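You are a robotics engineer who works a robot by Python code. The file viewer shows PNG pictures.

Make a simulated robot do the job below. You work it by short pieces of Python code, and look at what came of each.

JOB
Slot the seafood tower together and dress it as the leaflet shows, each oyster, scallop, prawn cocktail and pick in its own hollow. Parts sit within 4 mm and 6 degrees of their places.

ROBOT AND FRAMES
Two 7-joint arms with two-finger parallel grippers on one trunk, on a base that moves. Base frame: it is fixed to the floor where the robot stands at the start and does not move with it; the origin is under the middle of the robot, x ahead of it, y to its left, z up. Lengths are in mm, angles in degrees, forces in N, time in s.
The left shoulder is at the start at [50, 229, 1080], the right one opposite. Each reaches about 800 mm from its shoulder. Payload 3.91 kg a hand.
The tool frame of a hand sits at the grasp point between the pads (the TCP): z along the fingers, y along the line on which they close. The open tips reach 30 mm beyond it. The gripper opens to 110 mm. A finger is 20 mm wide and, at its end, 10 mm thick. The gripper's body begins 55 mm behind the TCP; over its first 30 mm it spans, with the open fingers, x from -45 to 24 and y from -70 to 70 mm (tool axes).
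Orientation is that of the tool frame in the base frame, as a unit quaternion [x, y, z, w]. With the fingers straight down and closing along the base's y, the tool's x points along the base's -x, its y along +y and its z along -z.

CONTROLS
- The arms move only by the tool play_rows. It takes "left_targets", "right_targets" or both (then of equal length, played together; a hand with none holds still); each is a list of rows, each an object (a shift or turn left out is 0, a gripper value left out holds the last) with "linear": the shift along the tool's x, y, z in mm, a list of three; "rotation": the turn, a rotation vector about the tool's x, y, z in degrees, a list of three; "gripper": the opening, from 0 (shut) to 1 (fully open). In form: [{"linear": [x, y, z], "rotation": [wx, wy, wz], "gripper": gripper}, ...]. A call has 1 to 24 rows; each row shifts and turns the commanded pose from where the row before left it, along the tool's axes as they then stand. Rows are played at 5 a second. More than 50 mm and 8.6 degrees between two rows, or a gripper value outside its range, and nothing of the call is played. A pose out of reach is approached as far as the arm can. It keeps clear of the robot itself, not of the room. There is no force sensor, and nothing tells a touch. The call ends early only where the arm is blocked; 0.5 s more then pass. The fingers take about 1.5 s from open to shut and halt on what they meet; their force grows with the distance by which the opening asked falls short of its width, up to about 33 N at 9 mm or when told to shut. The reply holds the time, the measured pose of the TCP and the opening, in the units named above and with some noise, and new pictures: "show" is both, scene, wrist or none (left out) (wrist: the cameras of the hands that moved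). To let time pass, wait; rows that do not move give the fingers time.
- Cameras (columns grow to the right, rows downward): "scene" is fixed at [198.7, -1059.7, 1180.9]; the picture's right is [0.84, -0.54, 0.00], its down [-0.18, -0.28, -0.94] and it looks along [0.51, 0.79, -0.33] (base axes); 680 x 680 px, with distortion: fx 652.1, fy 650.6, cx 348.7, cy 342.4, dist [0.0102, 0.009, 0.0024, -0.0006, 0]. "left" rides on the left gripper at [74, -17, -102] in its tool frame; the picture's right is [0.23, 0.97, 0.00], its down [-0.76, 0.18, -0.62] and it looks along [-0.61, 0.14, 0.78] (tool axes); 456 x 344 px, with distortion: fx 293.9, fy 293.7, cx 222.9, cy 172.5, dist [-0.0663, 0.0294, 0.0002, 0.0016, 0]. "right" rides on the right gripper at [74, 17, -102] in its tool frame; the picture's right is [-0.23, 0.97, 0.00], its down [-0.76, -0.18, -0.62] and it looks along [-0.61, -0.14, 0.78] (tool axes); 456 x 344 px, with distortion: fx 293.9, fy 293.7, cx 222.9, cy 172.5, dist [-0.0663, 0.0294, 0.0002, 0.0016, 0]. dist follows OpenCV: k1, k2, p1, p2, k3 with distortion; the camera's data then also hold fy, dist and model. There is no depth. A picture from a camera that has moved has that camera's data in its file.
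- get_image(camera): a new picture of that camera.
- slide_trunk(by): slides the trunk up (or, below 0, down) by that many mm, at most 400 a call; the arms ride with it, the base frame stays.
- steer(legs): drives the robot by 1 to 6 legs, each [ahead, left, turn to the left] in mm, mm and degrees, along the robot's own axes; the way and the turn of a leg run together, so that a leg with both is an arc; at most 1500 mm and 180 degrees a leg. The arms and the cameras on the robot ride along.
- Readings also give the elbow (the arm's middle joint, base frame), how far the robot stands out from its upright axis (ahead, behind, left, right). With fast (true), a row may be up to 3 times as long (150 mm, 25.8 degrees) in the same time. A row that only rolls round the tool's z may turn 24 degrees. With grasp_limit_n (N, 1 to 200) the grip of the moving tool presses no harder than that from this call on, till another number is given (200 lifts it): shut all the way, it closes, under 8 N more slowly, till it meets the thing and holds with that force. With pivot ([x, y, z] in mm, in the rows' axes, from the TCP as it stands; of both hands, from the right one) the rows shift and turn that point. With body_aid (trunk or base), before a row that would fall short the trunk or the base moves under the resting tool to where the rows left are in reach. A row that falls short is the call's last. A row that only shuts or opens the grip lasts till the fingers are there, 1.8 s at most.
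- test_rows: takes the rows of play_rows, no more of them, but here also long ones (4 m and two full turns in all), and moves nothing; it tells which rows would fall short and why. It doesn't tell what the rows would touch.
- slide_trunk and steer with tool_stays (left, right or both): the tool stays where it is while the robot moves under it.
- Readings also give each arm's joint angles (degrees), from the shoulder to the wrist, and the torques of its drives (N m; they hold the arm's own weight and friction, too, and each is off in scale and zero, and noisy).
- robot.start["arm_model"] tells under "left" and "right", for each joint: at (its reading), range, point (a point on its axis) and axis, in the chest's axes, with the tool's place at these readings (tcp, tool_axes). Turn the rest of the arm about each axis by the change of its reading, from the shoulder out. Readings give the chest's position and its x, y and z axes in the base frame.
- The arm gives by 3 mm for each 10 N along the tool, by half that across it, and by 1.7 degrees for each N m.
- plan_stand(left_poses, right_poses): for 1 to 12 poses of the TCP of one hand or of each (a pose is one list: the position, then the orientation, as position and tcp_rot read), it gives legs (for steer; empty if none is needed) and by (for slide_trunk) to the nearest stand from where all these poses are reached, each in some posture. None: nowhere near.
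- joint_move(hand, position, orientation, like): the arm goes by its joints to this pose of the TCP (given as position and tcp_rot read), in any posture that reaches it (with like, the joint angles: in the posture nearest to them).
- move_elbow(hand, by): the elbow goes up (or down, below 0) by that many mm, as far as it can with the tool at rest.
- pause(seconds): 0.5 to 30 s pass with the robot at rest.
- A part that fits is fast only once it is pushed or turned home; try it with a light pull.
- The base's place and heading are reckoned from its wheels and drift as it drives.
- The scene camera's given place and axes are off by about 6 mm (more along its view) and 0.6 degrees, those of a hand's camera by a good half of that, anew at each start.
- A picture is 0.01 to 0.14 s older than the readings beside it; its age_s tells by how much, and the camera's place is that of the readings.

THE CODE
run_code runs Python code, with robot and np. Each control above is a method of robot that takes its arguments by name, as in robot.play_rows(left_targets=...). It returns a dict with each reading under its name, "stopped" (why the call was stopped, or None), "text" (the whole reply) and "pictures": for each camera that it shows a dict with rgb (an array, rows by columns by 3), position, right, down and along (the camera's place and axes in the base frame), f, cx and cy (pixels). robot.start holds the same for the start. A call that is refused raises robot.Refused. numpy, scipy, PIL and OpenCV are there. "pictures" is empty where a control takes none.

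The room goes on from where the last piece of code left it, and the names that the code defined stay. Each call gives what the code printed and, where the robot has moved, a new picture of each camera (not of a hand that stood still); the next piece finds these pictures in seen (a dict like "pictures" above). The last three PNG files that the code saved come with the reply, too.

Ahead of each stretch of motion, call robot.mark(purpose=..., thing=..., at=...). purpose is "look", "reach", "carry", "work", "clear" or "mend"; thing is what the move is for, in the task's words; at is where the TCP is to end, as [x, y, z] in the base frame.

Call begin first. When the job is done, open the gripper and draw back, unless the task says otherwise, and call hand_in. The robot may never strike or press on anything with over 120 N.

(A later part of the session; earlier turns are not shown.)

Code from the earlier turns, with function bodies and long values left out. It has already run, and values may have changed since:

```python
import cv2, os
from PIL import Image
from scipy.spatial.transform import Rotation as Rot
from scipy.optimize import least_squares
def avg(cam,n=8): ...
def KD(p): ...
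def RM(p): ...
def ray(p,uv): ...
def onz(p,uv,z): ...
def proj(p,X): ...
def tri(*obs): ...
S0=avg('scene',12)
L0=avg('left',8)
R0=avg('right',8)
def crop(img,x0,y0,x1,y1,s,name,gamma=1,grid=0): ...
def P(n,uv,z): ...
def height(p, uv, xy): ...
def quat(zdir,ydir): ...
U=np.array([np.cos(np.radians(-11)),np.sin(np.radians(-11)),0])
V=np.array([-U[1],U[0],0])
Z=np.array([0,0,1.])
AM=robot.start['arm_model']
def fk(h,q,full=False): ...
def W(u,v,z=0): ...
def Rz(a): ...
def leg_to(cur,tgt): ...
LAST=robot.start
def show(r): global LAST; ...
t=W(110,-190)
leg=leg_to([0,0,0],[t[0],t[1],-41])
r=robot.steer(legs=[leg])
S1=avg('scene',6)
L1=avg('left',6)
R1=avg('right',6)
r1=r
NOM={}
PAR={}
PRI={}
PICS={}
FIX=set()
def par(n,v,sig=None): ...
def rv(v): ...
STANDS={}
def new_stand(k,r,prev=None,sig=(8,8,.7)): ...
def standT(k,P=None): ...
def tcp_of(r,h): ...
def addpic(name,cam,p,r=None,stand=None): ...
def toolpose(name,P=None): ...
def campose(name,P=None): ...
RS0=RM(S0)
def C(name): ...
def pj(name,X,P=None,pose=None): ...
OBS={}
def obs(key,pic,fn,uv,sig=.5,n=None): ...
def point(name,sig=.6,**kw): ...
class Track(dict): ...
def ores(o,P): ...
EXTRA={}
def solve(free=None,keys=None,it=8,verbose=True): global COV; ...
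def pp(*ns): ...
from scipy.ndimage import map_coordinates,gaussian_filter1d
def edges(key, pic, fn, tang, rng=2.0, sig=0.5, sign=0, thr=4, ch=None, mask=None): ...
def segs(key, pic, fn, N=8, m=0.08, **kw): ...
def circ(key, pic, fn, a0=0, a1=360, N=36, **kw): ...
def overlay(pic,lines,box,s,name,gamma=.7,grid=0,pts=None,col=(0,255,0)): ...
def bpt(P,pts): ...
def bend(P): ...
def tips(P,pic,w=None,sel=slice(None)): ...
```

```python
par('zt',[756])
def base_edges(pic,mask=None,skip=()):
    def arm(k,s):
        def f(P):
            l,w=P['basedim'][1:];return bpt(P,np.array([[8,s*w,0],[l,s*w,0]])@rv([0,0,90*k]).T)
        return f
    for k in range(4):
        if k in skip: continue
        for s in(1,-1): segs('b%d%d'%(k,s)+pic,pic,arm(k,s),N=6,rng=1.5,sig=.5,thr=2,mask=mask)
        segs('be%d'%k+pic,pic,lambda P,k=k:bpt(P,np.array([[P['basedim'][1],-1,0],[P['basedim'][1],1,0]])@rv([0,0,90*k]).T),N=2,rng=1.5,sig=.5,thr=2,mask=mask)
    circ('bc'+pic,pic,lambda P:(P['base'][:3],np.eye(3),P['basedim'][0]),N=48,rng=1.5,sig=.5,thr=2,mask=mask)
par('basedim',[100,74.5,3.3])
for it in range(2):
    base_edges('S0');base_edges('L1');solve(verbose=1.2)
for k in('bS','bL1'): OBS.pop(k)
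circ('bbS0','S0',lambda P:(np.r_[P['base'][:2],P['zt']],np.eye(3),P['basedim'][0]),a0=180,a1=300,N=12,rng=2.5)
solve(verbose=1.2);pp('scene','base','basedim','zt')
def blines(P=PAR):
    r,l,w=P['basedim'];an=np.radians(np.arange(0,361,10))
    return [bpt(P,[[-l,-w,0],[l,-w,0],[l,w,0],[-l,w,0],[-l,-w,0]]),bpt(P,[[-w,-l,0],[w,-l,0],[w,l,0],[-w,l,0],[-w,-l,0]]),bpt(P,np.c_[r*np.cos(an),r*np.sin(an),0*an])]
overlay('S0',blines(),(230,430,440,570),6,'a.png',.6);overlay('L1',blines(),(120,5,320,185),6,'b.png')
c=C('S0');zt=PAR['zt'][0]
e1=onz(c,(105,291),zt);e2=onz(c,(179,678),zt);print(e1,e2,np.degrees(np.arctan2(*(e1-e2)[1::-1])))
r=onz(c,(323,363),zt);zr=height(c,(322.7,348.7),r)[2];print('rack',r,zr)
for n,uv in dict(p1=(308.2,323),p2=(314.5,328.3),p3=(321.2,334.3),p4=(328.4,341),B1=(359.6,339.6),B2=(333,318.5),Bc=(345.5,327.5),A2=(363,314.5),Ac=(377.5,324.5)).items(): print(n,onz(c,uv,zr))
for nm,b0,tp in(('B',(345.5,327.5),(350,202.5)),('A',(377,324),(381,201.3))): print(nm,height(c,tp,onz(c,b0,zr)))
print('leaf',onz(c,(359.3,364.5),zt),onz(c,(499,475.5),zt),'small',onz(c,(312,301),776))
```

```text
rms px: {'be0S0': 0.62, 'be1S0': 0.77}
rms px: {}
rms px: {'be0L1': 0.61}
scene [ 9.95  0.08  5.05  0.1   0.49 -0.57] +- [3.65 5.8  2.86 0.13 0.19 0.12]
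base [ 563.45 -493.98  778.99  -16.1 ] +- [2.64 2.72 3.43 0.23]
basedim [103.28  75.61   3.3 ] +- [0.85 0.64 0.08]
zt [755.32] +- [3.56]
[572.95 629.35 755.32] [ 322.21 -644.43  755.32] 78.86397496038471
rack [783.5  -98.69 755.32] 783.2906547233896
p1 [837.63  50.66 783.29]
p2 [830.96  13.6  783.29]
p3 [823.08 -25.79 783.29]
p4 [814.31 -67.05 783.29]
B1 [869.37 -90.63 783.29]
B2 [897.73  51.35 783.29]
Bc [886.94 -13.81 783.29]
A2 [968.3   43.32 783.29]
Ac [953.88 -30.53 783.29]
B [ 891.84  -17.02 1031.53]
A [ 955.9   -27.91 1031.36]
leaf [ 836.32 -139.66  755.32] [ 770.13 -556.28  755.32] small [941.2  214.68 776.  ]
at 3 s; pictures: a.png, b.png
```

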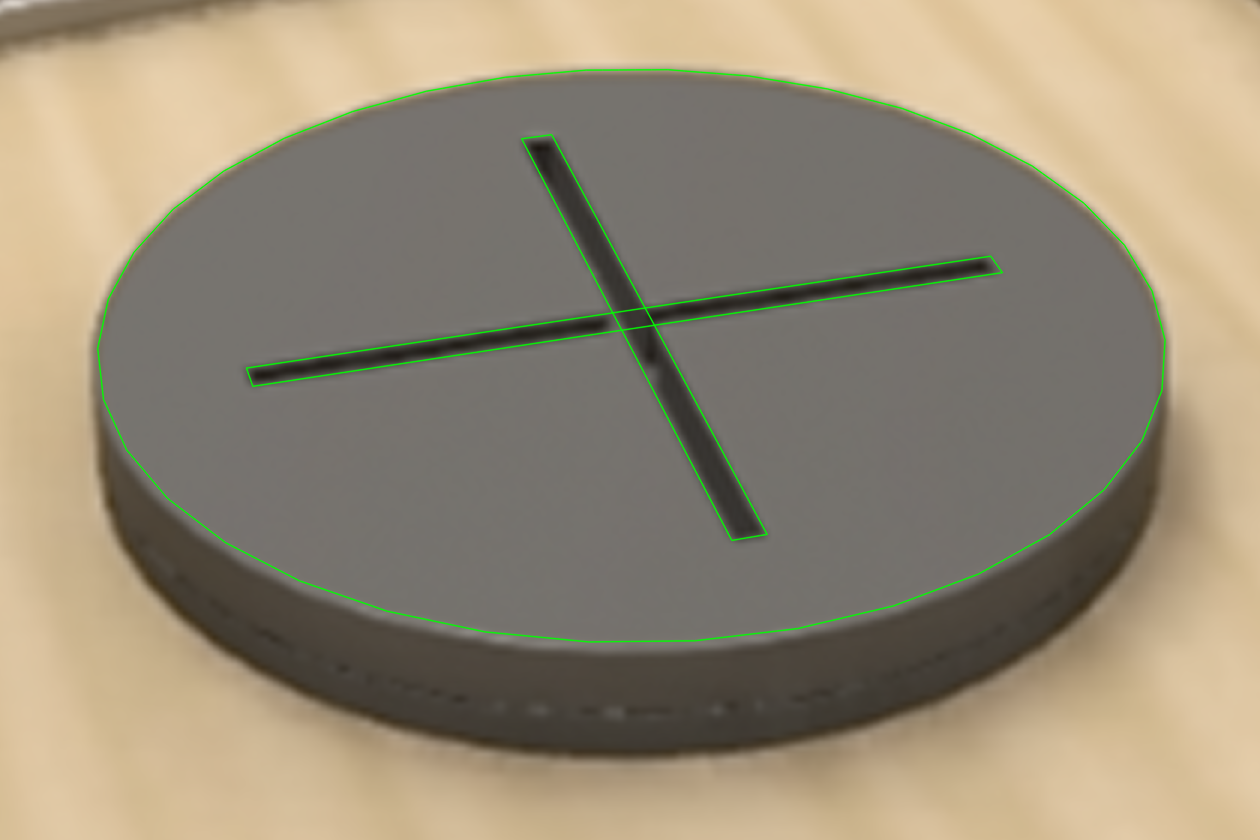

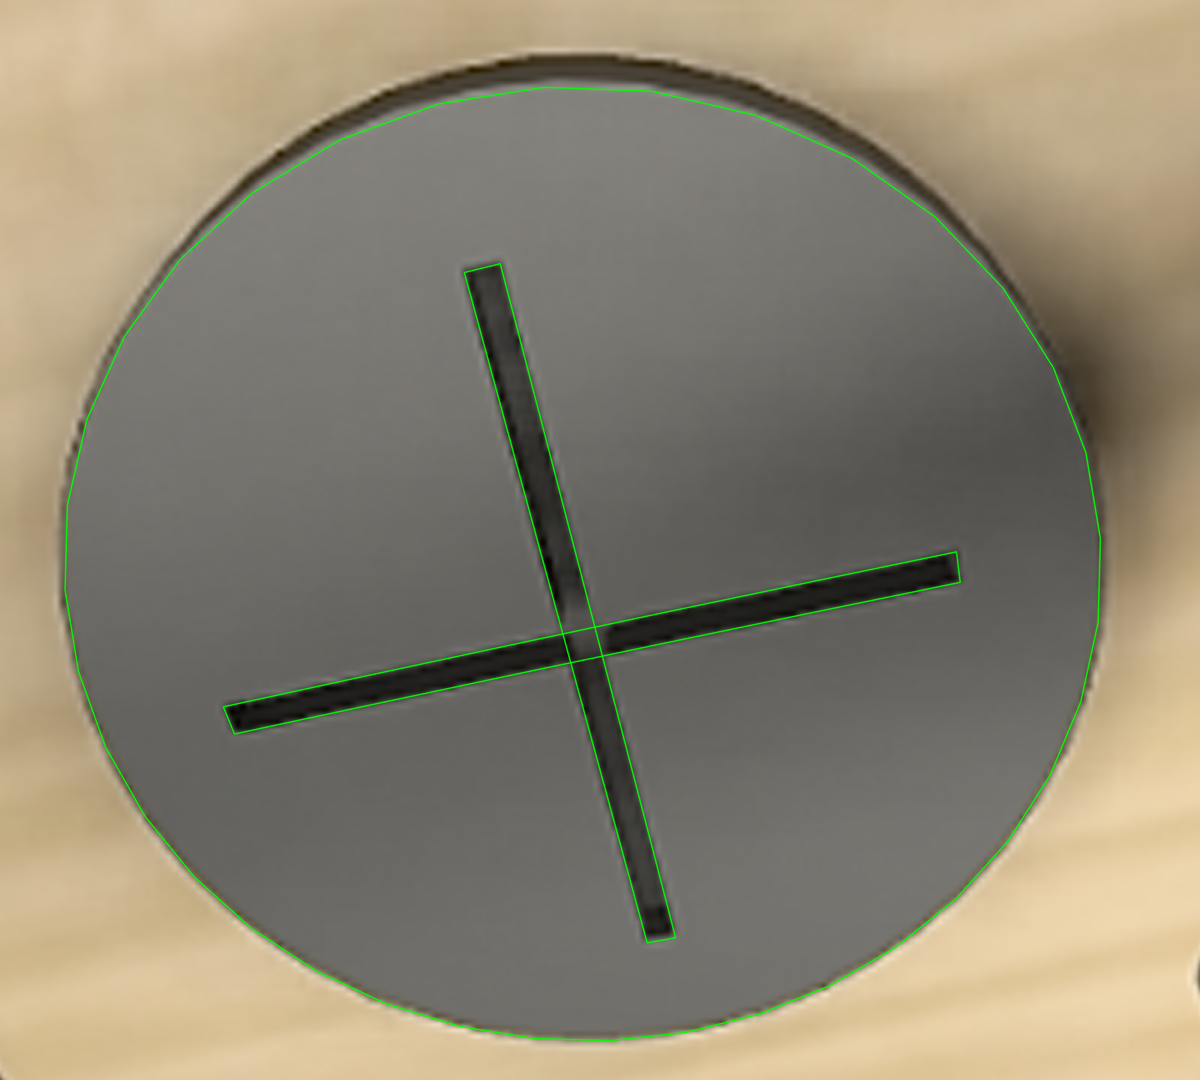

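```python
from scipy.spatial.transform import Slerp
def ori(head,pitch=0,roll=0):
    # tool down, camera (tool -x) facing heading 'head'; pitch>0 swings fingers towards heading; roll>0 swings fingers to the left of heading
    R0_=np.array([[-1,0,0],[0,1,0],[0,0,-1.]])
    return Rz(head)@rv([roll,0,0])@rv([0,-pitch,0])@R0_
def ik(h,T,R,q0=None,n=12,seed=0):
    lo,hi=np.array(AM[h]['range']).T;rs=np.random.RandomState(seed);out=[]
    def f(q):
        p,r=fk(h,q);return np.r_[p-T,Rot.from_matrix(r@R.T).as_rotvec()*300,0.02*(q-(lo+hi)/2)/(hi-lo)*100 if q0 is None else .01*(q-q0)]
    for i in range(1 if q0 is not None else n):
        s=least_squares(f,np.clip(q0,lo+1.1,hi-1.1) if q0 is not None else rs.uniform(lo+2,hi-2),bounds=(lo+1,hi-1),max_nfev=40)
        out.append((np.linalg.norm(s.fun[:6]),np.minimum(s.x-lo,hi-s.x).min(),s.x))
    return sorted(out,key=lambda o:(o[0]>1.5,-o[1] if o[0]<=1.5 else o[0]))
def chain(h,stand,poses,q0):
    x,y,hd,z=stand;q=np.array(q0,float)
    for T,R in poses:
        e,m,q=ik(h,Rz(-hd)@(np.array(T,float)-[x,y,z]),Rz(-hd)@R,q)[0]
        el=Rz(hd)@fk(h,q,1)[2][3]+[x,y,z]
        print(np.round(T),'err %.1f'%e,np.round(q),'elbow',np.round(el))
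CUR=1
def w2o(T,R):
    Rs,ts=standT(CUR);return Rs.T@(np.array(T,float)-ts),Rs.T@R
def o2w(T,R):
    Rs,ts=standT(CUR);return Rs@T+ts,Rs@R
CMD={};GR={'left':1.,'right':1.}
def resync(r,hs=('left','right'),g=1.):
    for h in hs:
        T,R=tcp_of(r,h)
        if h in CMD and g<1:
            T=CMD[h][0]+g*(T-CMD[h][0]);R=Rot.from_rotvec(g*Rot.from_matrix(R@CMD[h][1].T).as_rotvec()).as_matrix()@CMD[h][1]
        CMD[h]=(T,R)
def now(h): return o2w(*CMD[h])
def sample(h,wps,v=40,w=7.5,blend=50,n=None):
    # wps: list of (T,R[,grip]) in world; returns list of (T,R,grip) in odometry frame
    Ts=[CMD[h][0]];Rs=[CMD[h][1]];gs=[GR[h]]
    for wp in wps:
        T,R=w2o(wp[0],wp[1]) if wp[1] is not None else (w2o(wp[0],np.eye(3))[0],Rs[-1])
        Ts.append(T);Rs.append(R);gs.append(wp[2] if len(wp)>2 and wp[2] is not None else gs[-1])
    Ts=np.array(Ts);RR=Rot.from_matrix(Rs);K=len(wps)
    ln=np.linalg.norm(np.diff(Ts,axis=0),axis=1);an=np.degrees((RR[1:]*RR[:-1].inv()).magnitude())
    vs=np.ones(K)*np.array(v,float)
    d=np.maximum(np.maximum(ln/vs,an/w),1e-3);s=np.r_[0,np.cumsum(d)]
    pos=lambda x:np.array([np.interp(x,s,Ts[:,i]) for i in range(3)])
    bl=[min(blend/max(vs[i-1],vs[i]),d[i-1]/2,d[i]/2) for i in range(1,K)]
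    def P_(x):
        for i in range(1,K):
            b=bl[i-1]
            if b>0 and abs(x-s[i])<b:
                t=(x-s[i]+b)/(2*b);return (1-t)**2*pos(s[i]-b)+2*t*(1-t)*Ts[i]+t*t*pos(s[i]+b)
        return pos(x)
    N=n or int(np.ceil(s[-1]+(1 if s[-1]>1.5 else 0)))
    wt=np.ones(N)
    if N>=3: wt[0]=.6;wt[-1]=.4
    xs=np.cumsum(wt)/wt.sum()*s[-1];xs[-1]=s[-1];sl=Slerp(s,RR)
    return [(P_(x),sl(min(x,s[-1])).as_matrix(),float(np.interp(x,s,gs))) for x in xs]
def torows(h,ps,start=None):
    T,R=start or CMD[h];rows=[]
    for T2,R2,g in ps:
        rows.append(dict(linear=[float(x) for x in R.T@(T2-T)],rotation=[float(x) for x in Rot.from_matrix(R.T@R2).as_rotvec(degrees=True)],gripper=round(min(1,max(0,g)),4)));T,R=T2,R2
    return rows
def brief(r,hs):
    print('t',r['time'],'stopped',r['stopped'])
    for h in hs:
        T,R=tcp_of(r,h);Tw,Rw=o2w(T,R)
        print(h,'world',Tw,'meas-cmd',T-CMD[h][0],Rot.from_matrix(R@CMD[h][1].T).as_rotvec(degrees=True),'w',r[h+'_gripper_width'],'\n  q',r[h+'_joint angles'],'elbow',r[h+'_elbow'],'\n  tq',r[h+'_joint torques'],'chest',r['chest position'])
def play(ps,g=.4,quiet=False,**kw):
    global LAST
    N=max(len(p) for p in ps.values());ps={h:p+[p[-1]]*(N-len(p)) for h,p in ps.items()}
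    for i in range(0,N,24):
        r=robot.play_rows(**{h+'_targets':torows(h,p[i:i+24]) for h,p in ps.items()},**kw);LAST=r
        for h,p in ps.items(): e=p[i:i+24][-1];CMD[h]=e[:2];GR[h]=e[2]
        bad=r['stopped'] or any(np.linalg.norm(tcp_of(r,h)[0]-CMD[h][0])>8 for h in ps)
        if bad: print('!!',r['text']);brief(r,ps);resync(r,ps);raise RuntimeError('stopped')
    if not quiet: brief(r,ps)
    if g: resync(r,ps,g)
    return r
def go(h,wps,v=40,w=7.5,blend=50,n=None,**kw): return play({h:sample(h,wps,v,w,blend,n)},**kw)
def test(h,wps,**kw):
    ps=sample(h,wps,**kw);k=int(np.ceil(len(ps)/24));ps=ps[::-1][::k][::-1]
    t=robot.test_rows(**{h+'_targets':torows(h,ps)})['text'];print(len(ps)*k,'rows:',t);return t
def grip(h,mm,**kw):
    return play({h:[(CMD[h][0],CMD[h][1],mm/110)]},**kw)
def snap(name,cams,n=4):
    for c in cams:
        nm=c[0].upper()+name;addpic(nm,c,avg(c,n),LAST,CUR)
        if c!='scene': print(nm,'cam-tcp',PICS[nm]['dT'],PICS[nm]['dR'])
def mark(p,t,at): robot.mark(purpose=p,thing=t,at=[float(x) for x in w2o(at,np.eye(3))[0]])
resync(r1)
s=W(232,-190)
A=np.array([955,-29,1012.]);B=np.array([889,-15,1012.]);bc=PAR['base'][:3]
chain('left',(s[0],s[1],-42,1280),[((600,-450,1200),ori(-42)),((800,-200,1150),ori(-70)),(A+[0,0,60],ori(-101)),(A,ori(-101)),(A+[0,0,120],ori(-101)),((700,-100,1130),ori(-103)),(bc+[0,0,280],ori(-106)),(bc+[0,0,230],ori(-106)),(B,ori(-101)),((700,-200,1200),ori(-60)),(bc+[0,0,510],ori(-16)),(bc+[0,0,370],ori(-16)),(bc+[0,0,230],ori(-16))],r1['left_joint angles'])
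```

```text
[ 600 -450 1200] err 0.0 [  88.   29.  -67.   98.   91. -112.   69.] elbow [ 679. -183. 1277.]
[ 800 -200 1150] err 0.0 [  80.   74.  -67.   97.   89. -104.   -6.] elbow [ 655.   54. 1270.]
[ 955.  -29. 1072.] err 0.0 [ 77.  71. -72.  46.  83. -91. -84.] elbow [ 662.   39. 1259.]
[ 955.  -29. 1012.] err 0.0 [ 69.  69. -73.  43.  86. -83. -85.] elbow [ 663.   32. 1239.]
[ 955.  -29. 1132.] err 0.0 [ 85.  70. -71.  45.  78. -99. -85.] elbow [ 665.   35. 1277.]
[ 700 -100 1130] err 0.0 [ 84. 101. -76. 124.  95. -96. -38.] elbow [ 557.  163. 1289.]
[ 563. -494. 1059.] err 0.0 [ 82.  23. -85.  95.  82. -92.   8.] elbow [ 666. -212. 1239.]
[ 563. -494. 1009.] err 0.0 [ 77.  23. -88.  94.  78. -88.   7.] elbow [ 662. -210. 1215.]
[ 889.  -15. 1012.] err 0.0 [ 74.  85. -88.  71.  93. -77. -73.] elbow [ 621.  104. 1268.]
[ 700 -200 1200] err 0.0 [  97.   79.  -76.  117.  101. -108.   22.] elbow [ 640.   79. 1294.]
[ 563. -494. 1289.] err 0.0 [ 111.   19.  -82.   83.  108. -106.   94.] elbow [ 645. -219. 1388.]
[ 563. -494. 1149.] err 0.0 [ 98.  23. -89.  95.  98. -93.  98.] elbow [ 666. -212. 1321.]
[ 563. -494. 1009.] err 0.0 [ 85.  22. -98.  94.  85. -80.  98.] elbow [ 666. -216. 1252.]
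at 3 s; pictures: none, as the robot has not moved
```

```python
mark('reach','first upright',A)
r=robot.slide_trunk(by=190);show(r);resync(r)
p=avg('scene',4);crop(p,0,300,300,680,3,'a.png',gamma=.5,grid=20)
```

```text
stopped None
time 5.5
left_position [489.9, -444.0, 1192.1]
left_tcp_rot [0.361, 0.933, 0.0, -0.001]
left_gripper_width 109.9
left_joint angles [88.5, 27.0, -67.5, 92.8, 89.7, -111.9, 65.5]
left_joint torques [14.23, -0.29, 5.37, -0.54, 0.21, 0.29, -0.14]
left_elbow [555.7, -169.5, 1272.5]
right_position [189.0, -607.2, 1263.3]
right_tcp_rot [0.36, 0.933, 0.0, 0.0]
right_gripper_width 109.9
right_joint angles [101.7, 52.2, -66.8, 116.0, -67.6, 115.1, -109.6]
right_joint torques [12.43, -3.56, 6.18, -0.73, 0.11, 0.11, -0.05]
right_elbow [-55.3, -717.1, 1319.1]
trunk travel left (down, up) [-490.0, 13.0]
robot x, y, heading [71.8, -207.7, -42.2]
stands out [514.0, 295.0, 423.0, 531.0]
chest position [70.6, -209.3, 1270.1]
at 5 s; pictures: scene, right, left, a.png
```

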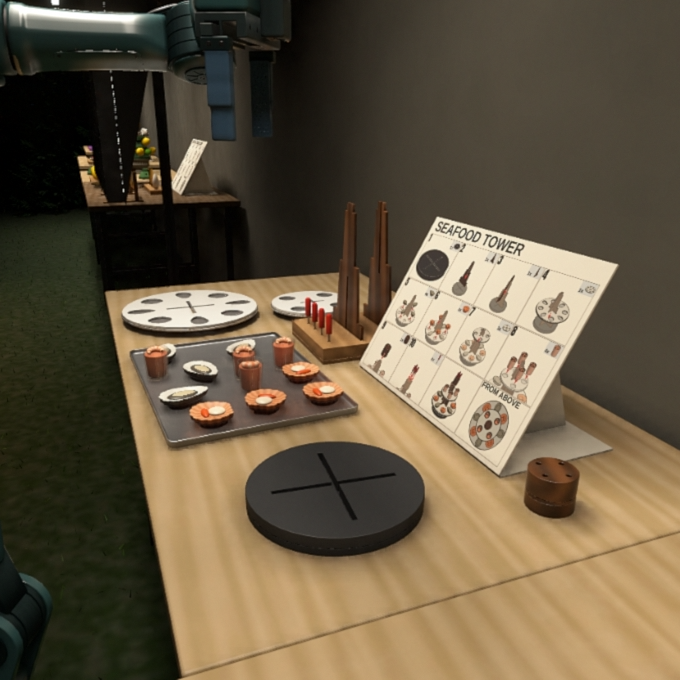

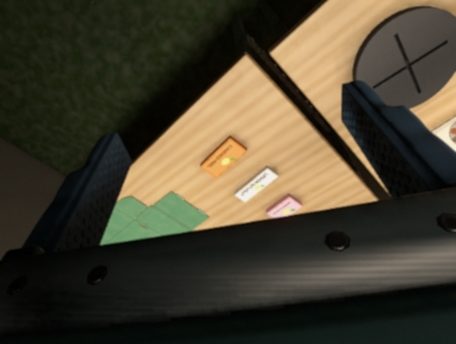

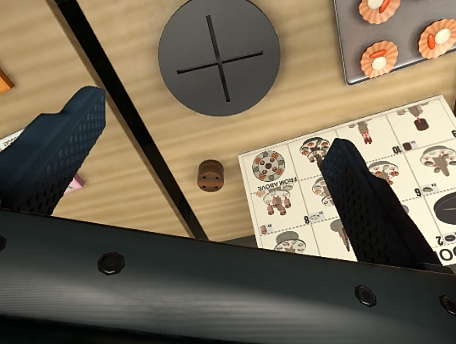

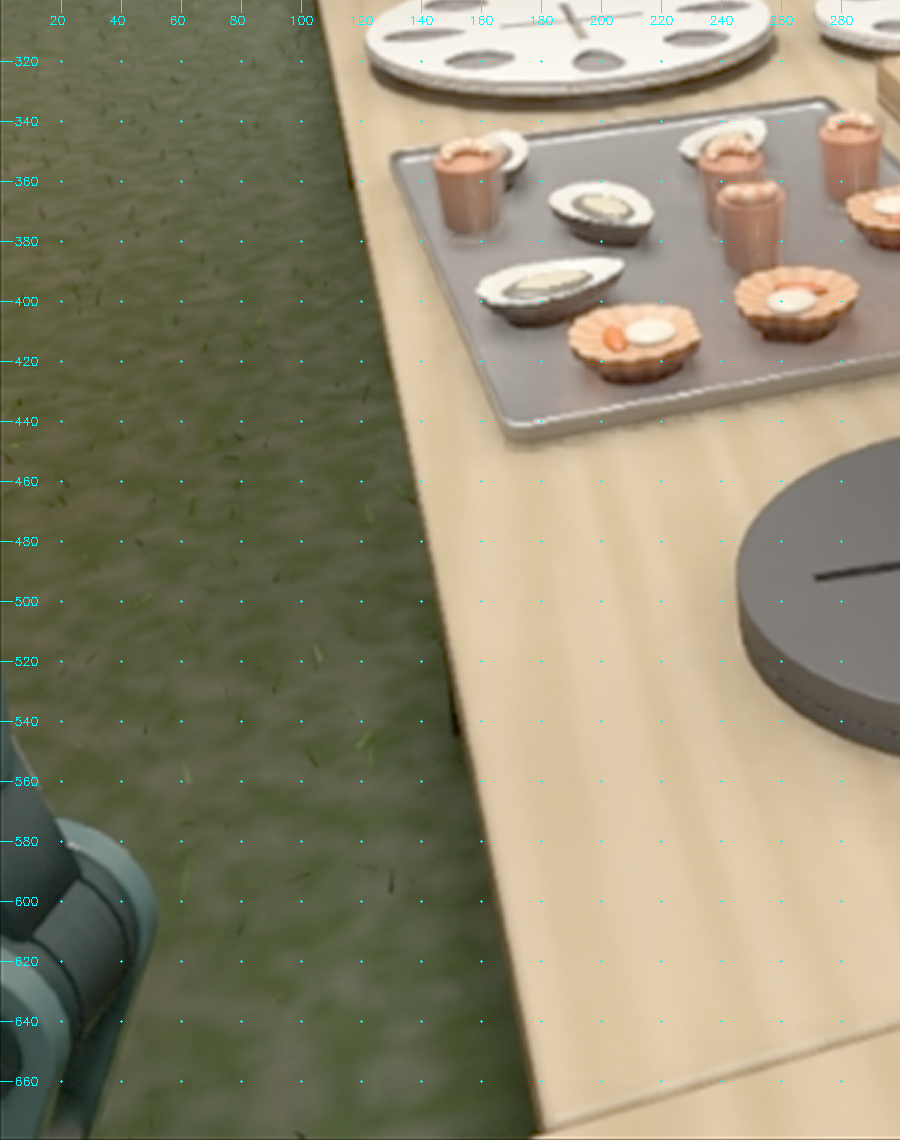

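```python
snap('2',['left','right'])
c=C('S0')
for uv in[(52,605),(25,583),(0,530)]:
    d=ray(c,uv)[0];n=Rz(-42.2)@[0,1,0];t=(np.dot([71,-208,0],n)+60-c['position']@n)/(d@n);X=c['position']+t*d;print(X,'u',X@U)
cur=r['robot x, y, heading'];s=W(232,-190)
r=robot.steer(legs=[leg_to(cur,[s[0],s[1],cur[2]])]);show(r);resync(r);new_stand(2,r,1,sig=(4,4,.4));CUR=2
snap('3',['left','right'])
wps=[((780,-230,1170),ori(-72),.75),(A+[18,90,120],ori(-101),.5)]
test('left',wps)
```

```text
L2 cam-tcp [ 0.31  0.45 -1.45] [-0.05 -0.06  0.04]
R2 cam-tcp [-1.73 -2.35 -0.1 ] [0.05 0.15 0.09]
[ 267.44 -305.13  603.67] u 320.74682657509817
[ 243.77 -283.66  632.5 ] u 293.412390729362
[ 228.22 -269.57  707.02] u 275.46502696122377
stopped stopped in leg 1: the robot was blocked (the scanner: something stands in the base's way); the commanded pose is now the measured one
time 10.3
left_position [577.1, -458.5, 1192.8]
left_tcp_rot [0.362, 0.932, 0.0, 0.0]
left_gripper_width 109.9
left_joint angles [88.6, 26.9, -67.4, 92.7, 89.7, -112.0, 65.5]
left_joint torques [14.07, 0.02, 5.09, -0.43, 0.09, 0.41, -0.16]
left_elbow [645.5, -186.4, 1271.7]
right_position [275.5, -620.9, 1263.9]
right_tcp_rot [0.362, 0.932, 0.001, 0.001]
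right_gripper_width 109.9
right_joint angles [101.7, 52.1, -66.7, 115.9, -67.5, 115.2, -109.6]
right_joint torques [11.92, -2.94, 6.07, -0.51, -0.02, 0.02, -0.03]
right_elbow [27.8, -729.5, 1318.4]
trunk travel left (down, up) [-490.0, 13.0]
robot x, y, heading [158.9, -222.7, -42.7]
stands out [514.0, 295.0, 423.0, 531.0]
chest position [158.7, -221.3, 1270.1]
stopped in leg 1 the robot was blocked (the scanner: something stands in the base's way); the commanded pose is now the measured one
L3 cam-tcp [-0.1   1.03 -1.7 ] [-0.04  0.04 -0.05]
R3 cam-tcp [-0.23 -0.71  0.76] [ 0.07  0.07 -0.05]
18 rows: left hand would fall short: row 17, 18 (row 17: joint 4 at its end (1 is at the shoulder); short by 35.0 mm and 3.0 degrees; no clear posture reaches the last pose from here; it does with the base 71.0 mm ahead and 71.0 to the left; it does with the tool turned by [17.0, -25.0, 0.0] degrees about the base axes; with body_aid the robot looks for a place from which the rows are in reach)
at 10 s; pictures: scene, right, left
```

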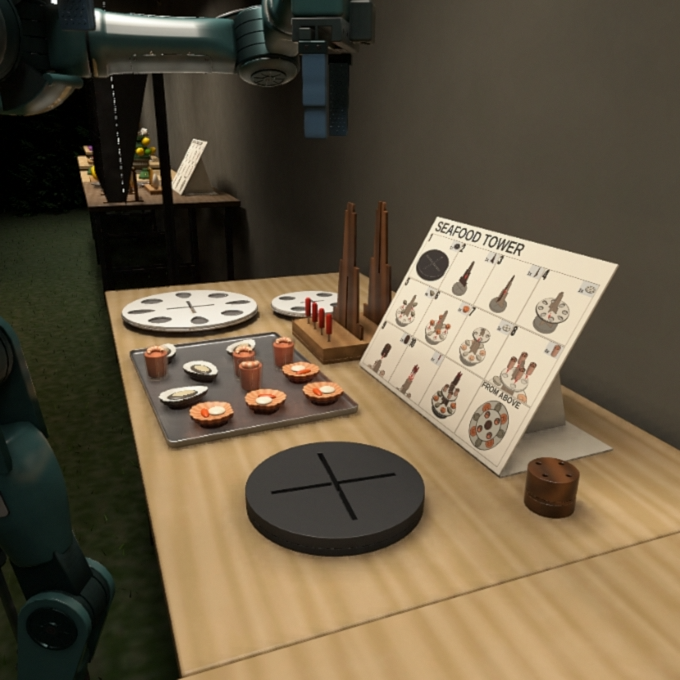

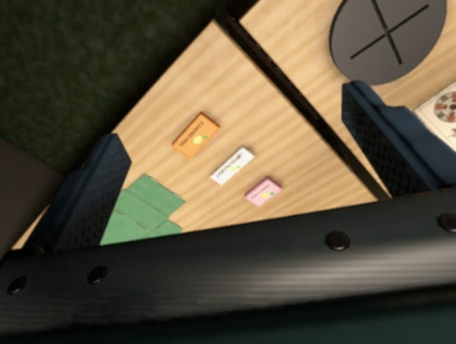

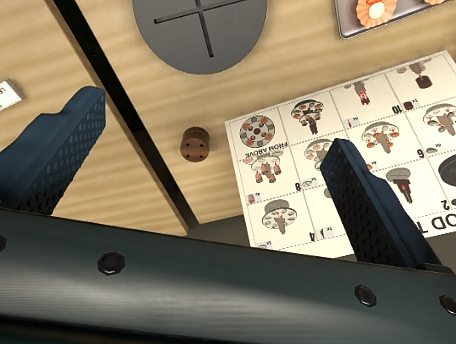

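```python
def vis(h,T,R,X):
    e=PAR['he_'+h];n=NOM[h];return pj('L0',X,pose=(np.array(T)+R@(n[0]+e[:3]),R@n[1]@rv(e[3:])))
pts=[[889,-15,1031],[889,-15,783],[955,-29,1031],[955,-29,783],[869,-90,783],[898,51,783],[826,-8,820]]
for T,R in[((790,-10,1150),ori(-55,-5)),((770,-60,1160),ori(-42,0)),((800,20,1150),ori(-60,-8)),((955,-45,1100),ori(-101,-25))]:
    print(T,np.round(vis('left',T,R,pts)).tolist())
RA=ori(-101,-25)
test('left',[((790,-10,1150),ori(-55,-5),.7),(A-RA[:,2]*80,RA,.5),(A,RA)])
test('left',[((790,-10,1150),ori(-55,-5),.7),(A-RA[:,2]*80,RA,.5),(A,RA),(A+[0,0,110],RA),((750,-100,1130),RA),(bc+[0,0,240],ori(-106,-25))])
crop(PICS['L3'],170,40,456,265,4.5,'a.png')
```

```text
(790, -10, 1150) [[288.0, 165.0], [256.0, 83.0], [314.0, 213.0], [274.0, 117.0], [214.0, 104.0], [293.0, 59.0], [235.0, 55.0]]
(770, -60, 1160) [[325.0, 151.0], [282.0, 64.0], [330.0, 200.0], [289.0, 101.0], [235.0, 75.0], [323.0, 49.0], [274.0, 31.0]]
(800, 20, 1150) [[263.0, 181.0], [240.0, 101.0], [297.0, 226.0], [261.0, 131.0], [201.0, 125.0], [273.0, 75.0], [215.0, 76.0]]
(955, -45, 1100) [[103.0, 90.0], [155.0, 95.0], [212.0, 114.0], [201.0, 106.0], [143.0, 148.0], [160.0, 46.0], [101.0, 89.0]]
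23 rows: every row is in reach
42 rows: every row is in reach
at 10 s; pictures: scene, a.png
```

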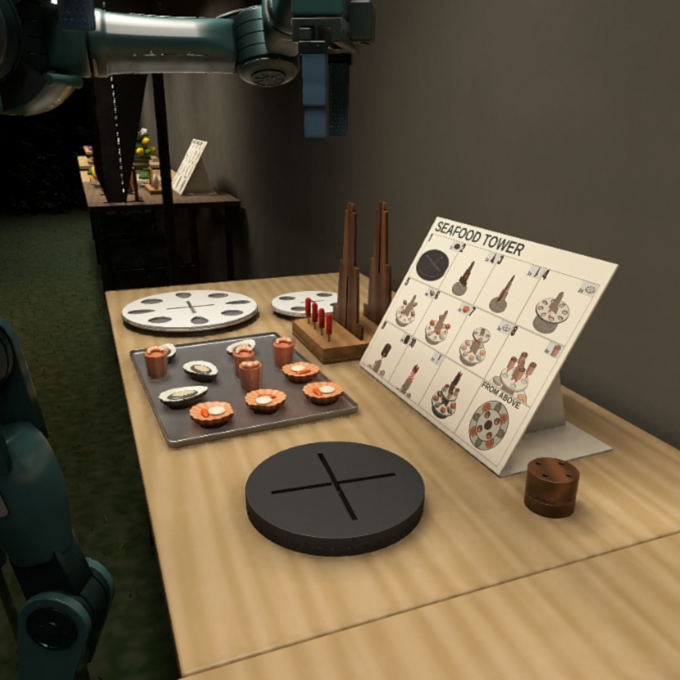

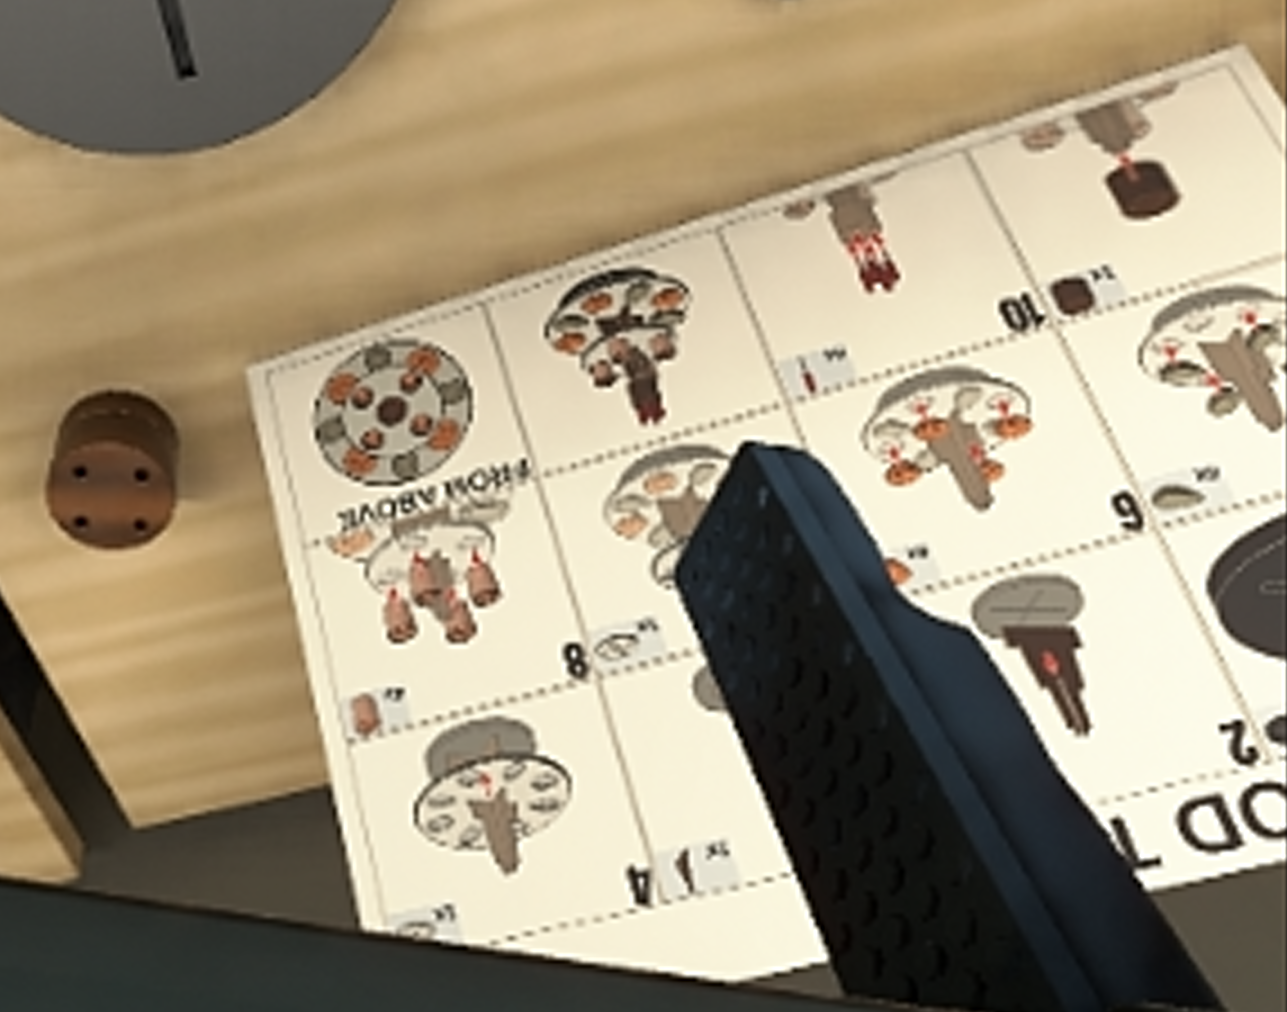

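```python
mark('reach','first upright',A)
go('left',[((810,0,1140),ori(-62,-8))])
snap('4',['left'])
crop(PICS['L4'],0,0,456,280,3,'a.png',grid=20)
crop(PICS['L4'],170,50,340,260,6,'b.png',grid=10)
```

```text
t 13.5 stopped None
left world [ 808.75    2.36 1142.2 ] meas-cmd [-1.25  2.36  2.2 ] [ 0.01  0.03 -0.08] w 109.9 
  q [87.4, 90.4, -76.5, 83.1, 84.8, -107.9, -28.3] elbow [570.6, 131.8, 1273.4] 
  tq [5.97, 0.04, 5.22, -0.87, -0.06, 0.23, -0.15] chest [158.1, -221.9, 1269.9]
L4 cam-tcp [ 0.13  0.02 -1.66] [-0.01  0.01  0.06]
at 14 s; pictures: scene, left, a.png, b.png
```

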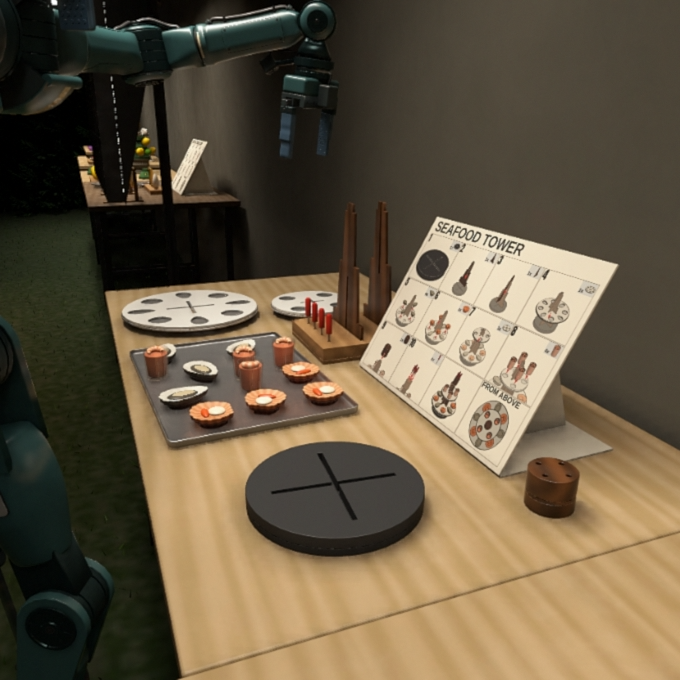

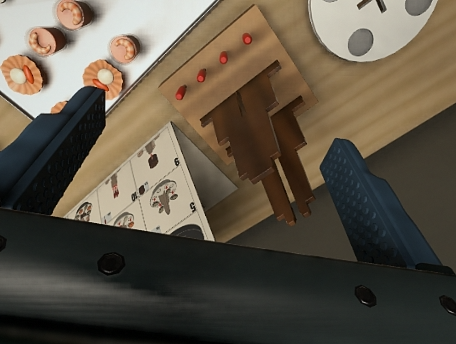

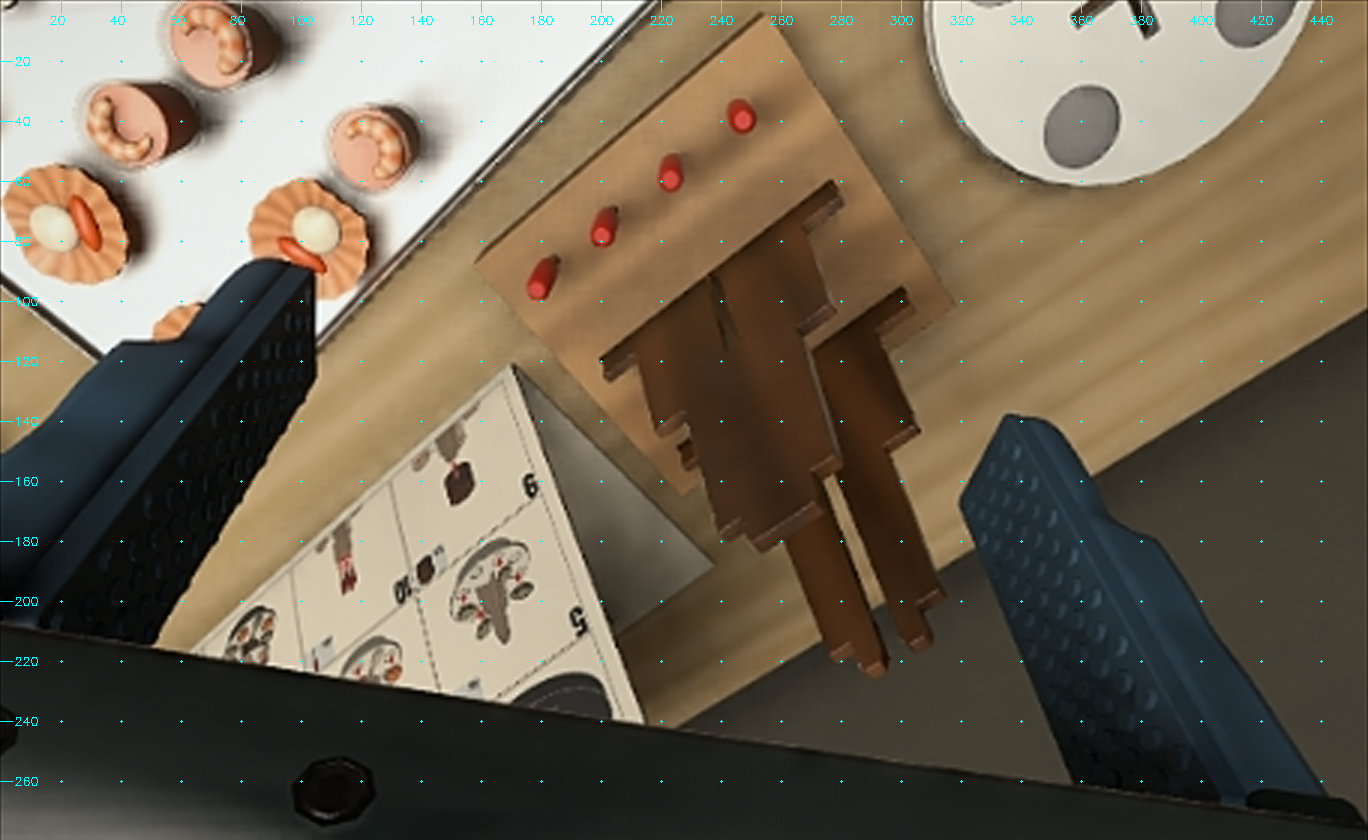

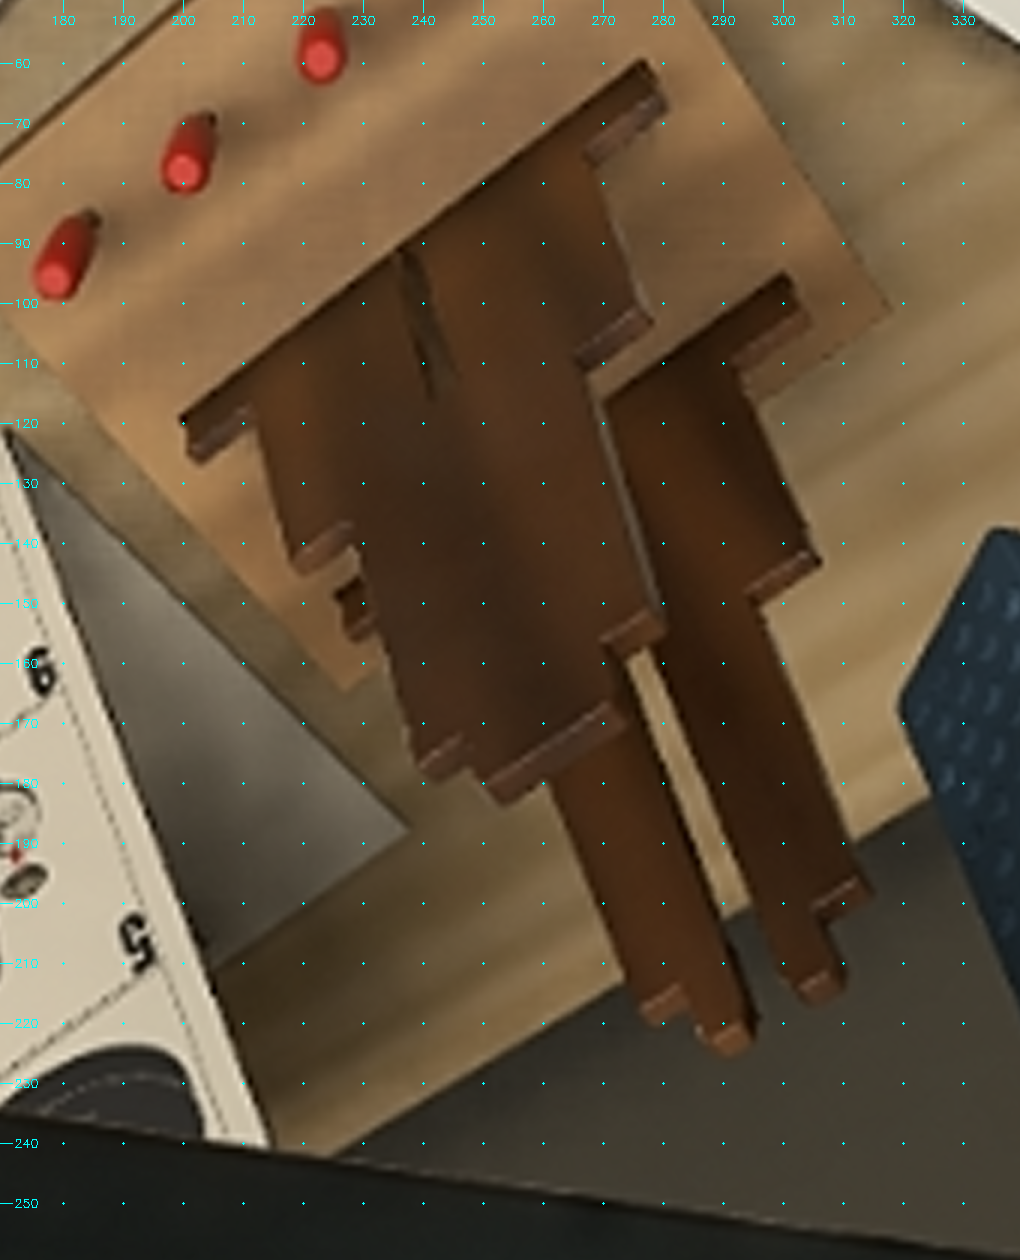

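```python
for k in list(OBS):
    if k.startswith('bc') : OBS[k]['sig']=1.5
# upright: local x along plate (+v), y normal (= -u side is +y), z up from rack top
par('prof',[74,53,48,33,22,12, 26,132,232,248, 2.8,3.3,100],[20]*10+[.6,.6,30])
par('upA',[955,-29,783,79,0,0],[30,30,30,10,2,.3]);par('upB',[889,-15,783,79,0,0],[30,30,30,10,2,.3])
def upose(P,n): e=P[n];return e[:3],rv([0,0,e[3]])@rv([e[4],0,0])@rv([0,e[5],0])
def prof(P):
    w0,w1,w1t,w2,w2t,w3,h1,h2,h3,h4,t,s,hs=P['prof']
    return dict(f=(w0,0),s1o=(w0,h1),s1i=(w1,h1),s2o=(w1t,h2),s2i=(w2,h2),s3o=(w2t,h3),s3i=(w3,h3),to=(w3,h4),ti=(s,h4),b=(w0,-P['dep'][0]),bi=(s,-P['dep'][0]),fi=(s,0),m=(s,hs))
par('dep',[15],[5])
def upts(P,pose,names,face=1):
    T,R=pose;pr=prof(P);t=P['prof'][10]
    return np.array([[pr[n[1:]][0]*(1 if n[0]=='+' else -1),face*t,pr[n[1:]][1]] for n in names])@R.T+T
def uobs(key,pic,posef,d,sig=.8,face=1):
    ns=list(d);obs(key,pic,lambda P:upts(P,posef(P),ns,face),[d[n] for n in ns],sig)
pA=lambda P:upose(P,'upA');pB=lambda P:upose(P,'upB')
uobs('B4','L4',pB,{'+f':(276.5,59.5),'-f':(199.3,119),'+s1o':(278.5,64.3),'+s1i':(266.5,73.5),'-s1o':(201,123.8),'-s1i':(211,116.5),'+s2o':(276,100),'+s2i':(265,108.3),'-s2o':(218.5,142),'-s2i':(227,136),'+s3o':(278,150.7),'+s3i':(269.5,156.3),'-s3o':(239,177),'-s3i':(246,172),'+to':(270.5,166.5),'-to':(249.5,180)})
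uobs('A4','L4',pA,{'+f':(300.5,95),'-f':(225,149),'+s1o':(302,100.5),'+s1i':(292,108),'-s1o':(227.5,154),'+s2o':(304,140.5),'+s2i':(294.3,147),'+s3o':(312,195.5),'+s3i':(304.7,200.3),'-s3o':(276,217.3),'-s3i':(282.7,213.3),'+to':(307.7,211),'+ti':(301.5,214.5),'-ti':(292.7,219.3),'-to':(286.7,222.7)})
uobs('BS','S0',pB,{'+to':(347,201.7),'-to':(352,203.3),'-s3o':(353.7,212.5),'+s3o':(344.7,209.7),'-s2o':(356,267.7),'+s2o':(339,259),'-s1o':(360,326),'+s1o':(333,305.5),'-f':(359.6,339.6),'+f':(333,318.5),'+m':(346.3,275.5)})
uobs('AS','S0',pA,{'+to':(378,200.7),'-s3o':(385,211),'+s2o':(370.3,257),'-s2o':(388,266),'+s1o':(363,303.5),'+f':(363,314.5)})
point('rk1',S0=(322.7,348.7),L4=(157.5,87.3),sig=1);point('rk2',S0=(292,321.7),L4=(255,6.7),sig=1)
for i,(a,b) in enumerate([((307.5,298),(247.3,39.3)),((314.2,302.7),(223,59.3)),((321.2,308.5),(200,78)),((328.4,313.8),(178.5,95.7))]): point('pk%d'%i,S0=a,L4=b)
point('leafd',S0=(359.3,364.5),L4=(170.3,121),L3=(170+1245/4.5-.5,40+44/4.5-.5),sig=1)
point('leafc',L3=(170+248/4.5-.5,40+368/4.5-.5),sig=1)
for i,(a,b) in enumerate([((538,462.7),(141,473)),((561,463),(139,525)),((544.7,474.8),(80,471)),((568.3,475),(80,522))]): point('ch%d'%i,S0=a,L3=(170+b[0]/4.5-.5,40+b[1]/4.5-.5))
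point('sc4',L4=(105,76),sig=.8);point('sc2',L4=(17.5,75.5),sig=1) if 0 else None
solve(verbose=1.2)
def show_base(pics):
    ims=[]
    for pic in pics:
        c=pj(pic,PAR['base'][:3])[0].astype(int);ims.append(overlay(pic,blines(),(c[0]-70,c[1]-70,c[0]+70,c[1]+70),4,None))
    return np.vstack([np.hstack(ims[i:i+2]) for i in range(0,len(ims),2)])
Image.fromarray(show_base(['L2','R2','L3','R3'])).save('a.png')
pp('scene','he_left','st1','st2','base','upA','upB','prof','pk0','pk3','ch0','zt')
```

```text
rms px: {}
scene [10.39 -3.29  6.5   0.08  0.49 -0.59] +- [3.45 4.08 3.05 0.14 0.18 0.14]
he_left [-2.93  1.25  3.91 -0.13 -0.05  0.09] +- [0.63 0.59 1.91 0.18 0.18 0.15]
st1 [-2.01 -2.46  0.19] +- [1.94 3.15 0.26]
st2 [-3.24 -1.98 -0.01] +- [2.36 2.7  0.2 ]
base [ 565.29 -495.04  778.39  -16.09] +- [2.02 2.38 2.83 0.21]
upA [949.55 -43.54 787.48  78.92  -0.18  -0.09] +- [2.86 2.82 2.97 0.52 0.29 0.19]
upB [881.53 -30.18 787.92  78.7    1.25  -0.03] +- [2.61 2.69 2.9  0.39 0.23 0.18]
prof [ 74.36  52.91  42.79  28.29  21.47  12.09  25.2  130.65 230.69 246.28   2.8    4.08 105.8 ] +- [0.57 0.76 0.58 0.59 0.4  0.29 1.22 1.25 1.48 1.52 0.6  0.42 1.91]
pk0 [831.86  37.72 840.41] +- [2.5  2.71 2.93]
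pk3 [808.6  -79.22 840.95] +- [2.37 2.64 2.75]
ch0 [ 768.75 -618.54  803.95] +- [3.6  2.71 3.24]
zt [754.64] +- [2.92]
at 14 s; pictures: a.png
```

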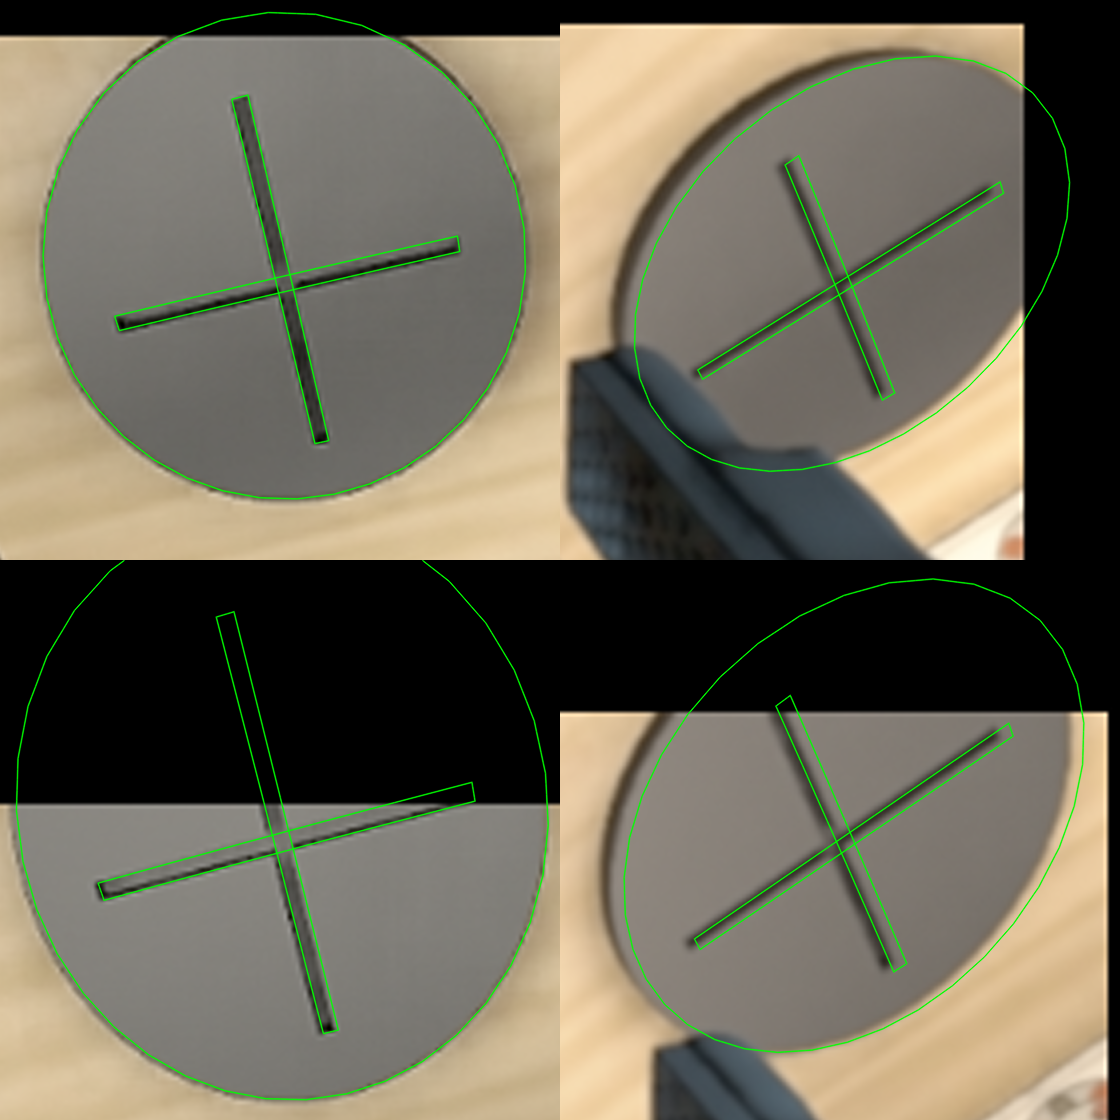

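```python
def cc(pic,pts,ox,oy):
    c=pj(pic,PAR['base'][:3])[0].astype(int);return [((x-ox+.5)/4-.5+c[0]-70,(y-oy+.5)/4-.5+c[1]-70) for x,y in pts]
a2=cc('R2',[(789,165),(884,396),(998,189),(698,374)],560,0);a3=cc('R3',[(890,965),(1000,735),(691,943)],560,560)
l2=cc('L2',[(240,97),(321,442),(459,244),(117,324)],0,0);l3=cc('L3',[(329,1032),(99,890)],0,560)
obs('bR2','R2',bend,a2,.8);obs('bR3','R3',lambda P:bend(P)[1:],a3,.8);obs('bL2','L2',bend,l2,.5);obs('bL3','L3',lambda P:bend(P)[[1,3]],l3,.5)
solve(verbose=1.2)
OUT={'A':['+f','+s1o','+s1i','+s2o','+s2i','+s3o','+s3i','+to','+ti','+m','-m','-ti','-to','-s3i','-s3o','-s2i','-s2o','-s1i','-s1o','-f','+f'],
     'B':['+fi','+f','+s1o','+s1i','+s2o','+s2i','+s3o','+s3i','+to','-to','-s3i','-s3o','-s2i','-s2o','-s1i','-s1o','-f','-fi','-m','+m','+fi']}
def ulines(kind,pose,full=False,faces=(1,-1)):
    ns=[n.replace('f','b') if full else n for n in OUT[kind]]
    return [upts(PAR,pose,ns,f) for f in faces]
L=ulines('A',pA(PAR))+ulines('B',pB(PAR))
overlay('L4',L,(190,50,330,240),6,'a.png',.6);overlay('S0',L,(320,190,410,350),7,'b.png',.6)
pp('scene','he_left','he_right','st1','st2','base','basedim','upA','upB','prof','zt','tip')
```

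```text
rms px: {}
scene [10.69 -2.86  6.31  0.08  0.47 -0.58] +- [3.18 3.62 2.83 0.13 0.17 0.13]
he_left [-3.04  1.33  3.99 -0.1  -0.07  0.08] +- [0.61 0.54 1.9  0.15 0.16 0.14]
he_right [-2.56 -2.78 -0.77 -0.19  0.1   0.1 ] +- [0.65 0.51 1.91 0.16 0.15 0.13]
st1 [-1.94 -1.85  0.19] +- [1.77 2.67 0.24]
st2 [-2.46 -1.11  0.04] +- [1.63 2.17 0.18]
base [ 565.46 -494.38  778.1   -16.1 ] +- [1.87 1.89 2.48 0.21]
basedim [103.73  75.86   3.31] +- [0.58 0.35 0.07]
upA [950.16 -41.97 786.87  78.96  -0.16  -0.09] +- [2.29 2.3  2.73 0.51 0.28 0.18]
upB [882.07 -28.66 787.34  78.74   1.28  -0.03] +- [2.1  2.13 2.67 0.39 0.22 0.17]
prof [ 74.42  52.96  42.82  28.32  21.48  12.1   25.21 130.77 230.91 246.51   2.8    4.08 105.89] +- [0.54 0.76 0.58 0.58 0.4  0.29 1.21 1.18 1.31 1.34 0.6  0.42 1.89]
zt [754.34] +- [2.55]
tip [24.64 55.19  9.55] +- [1.97 0.29 0.19]
at 14 s; pictures: a.png, b.png
```

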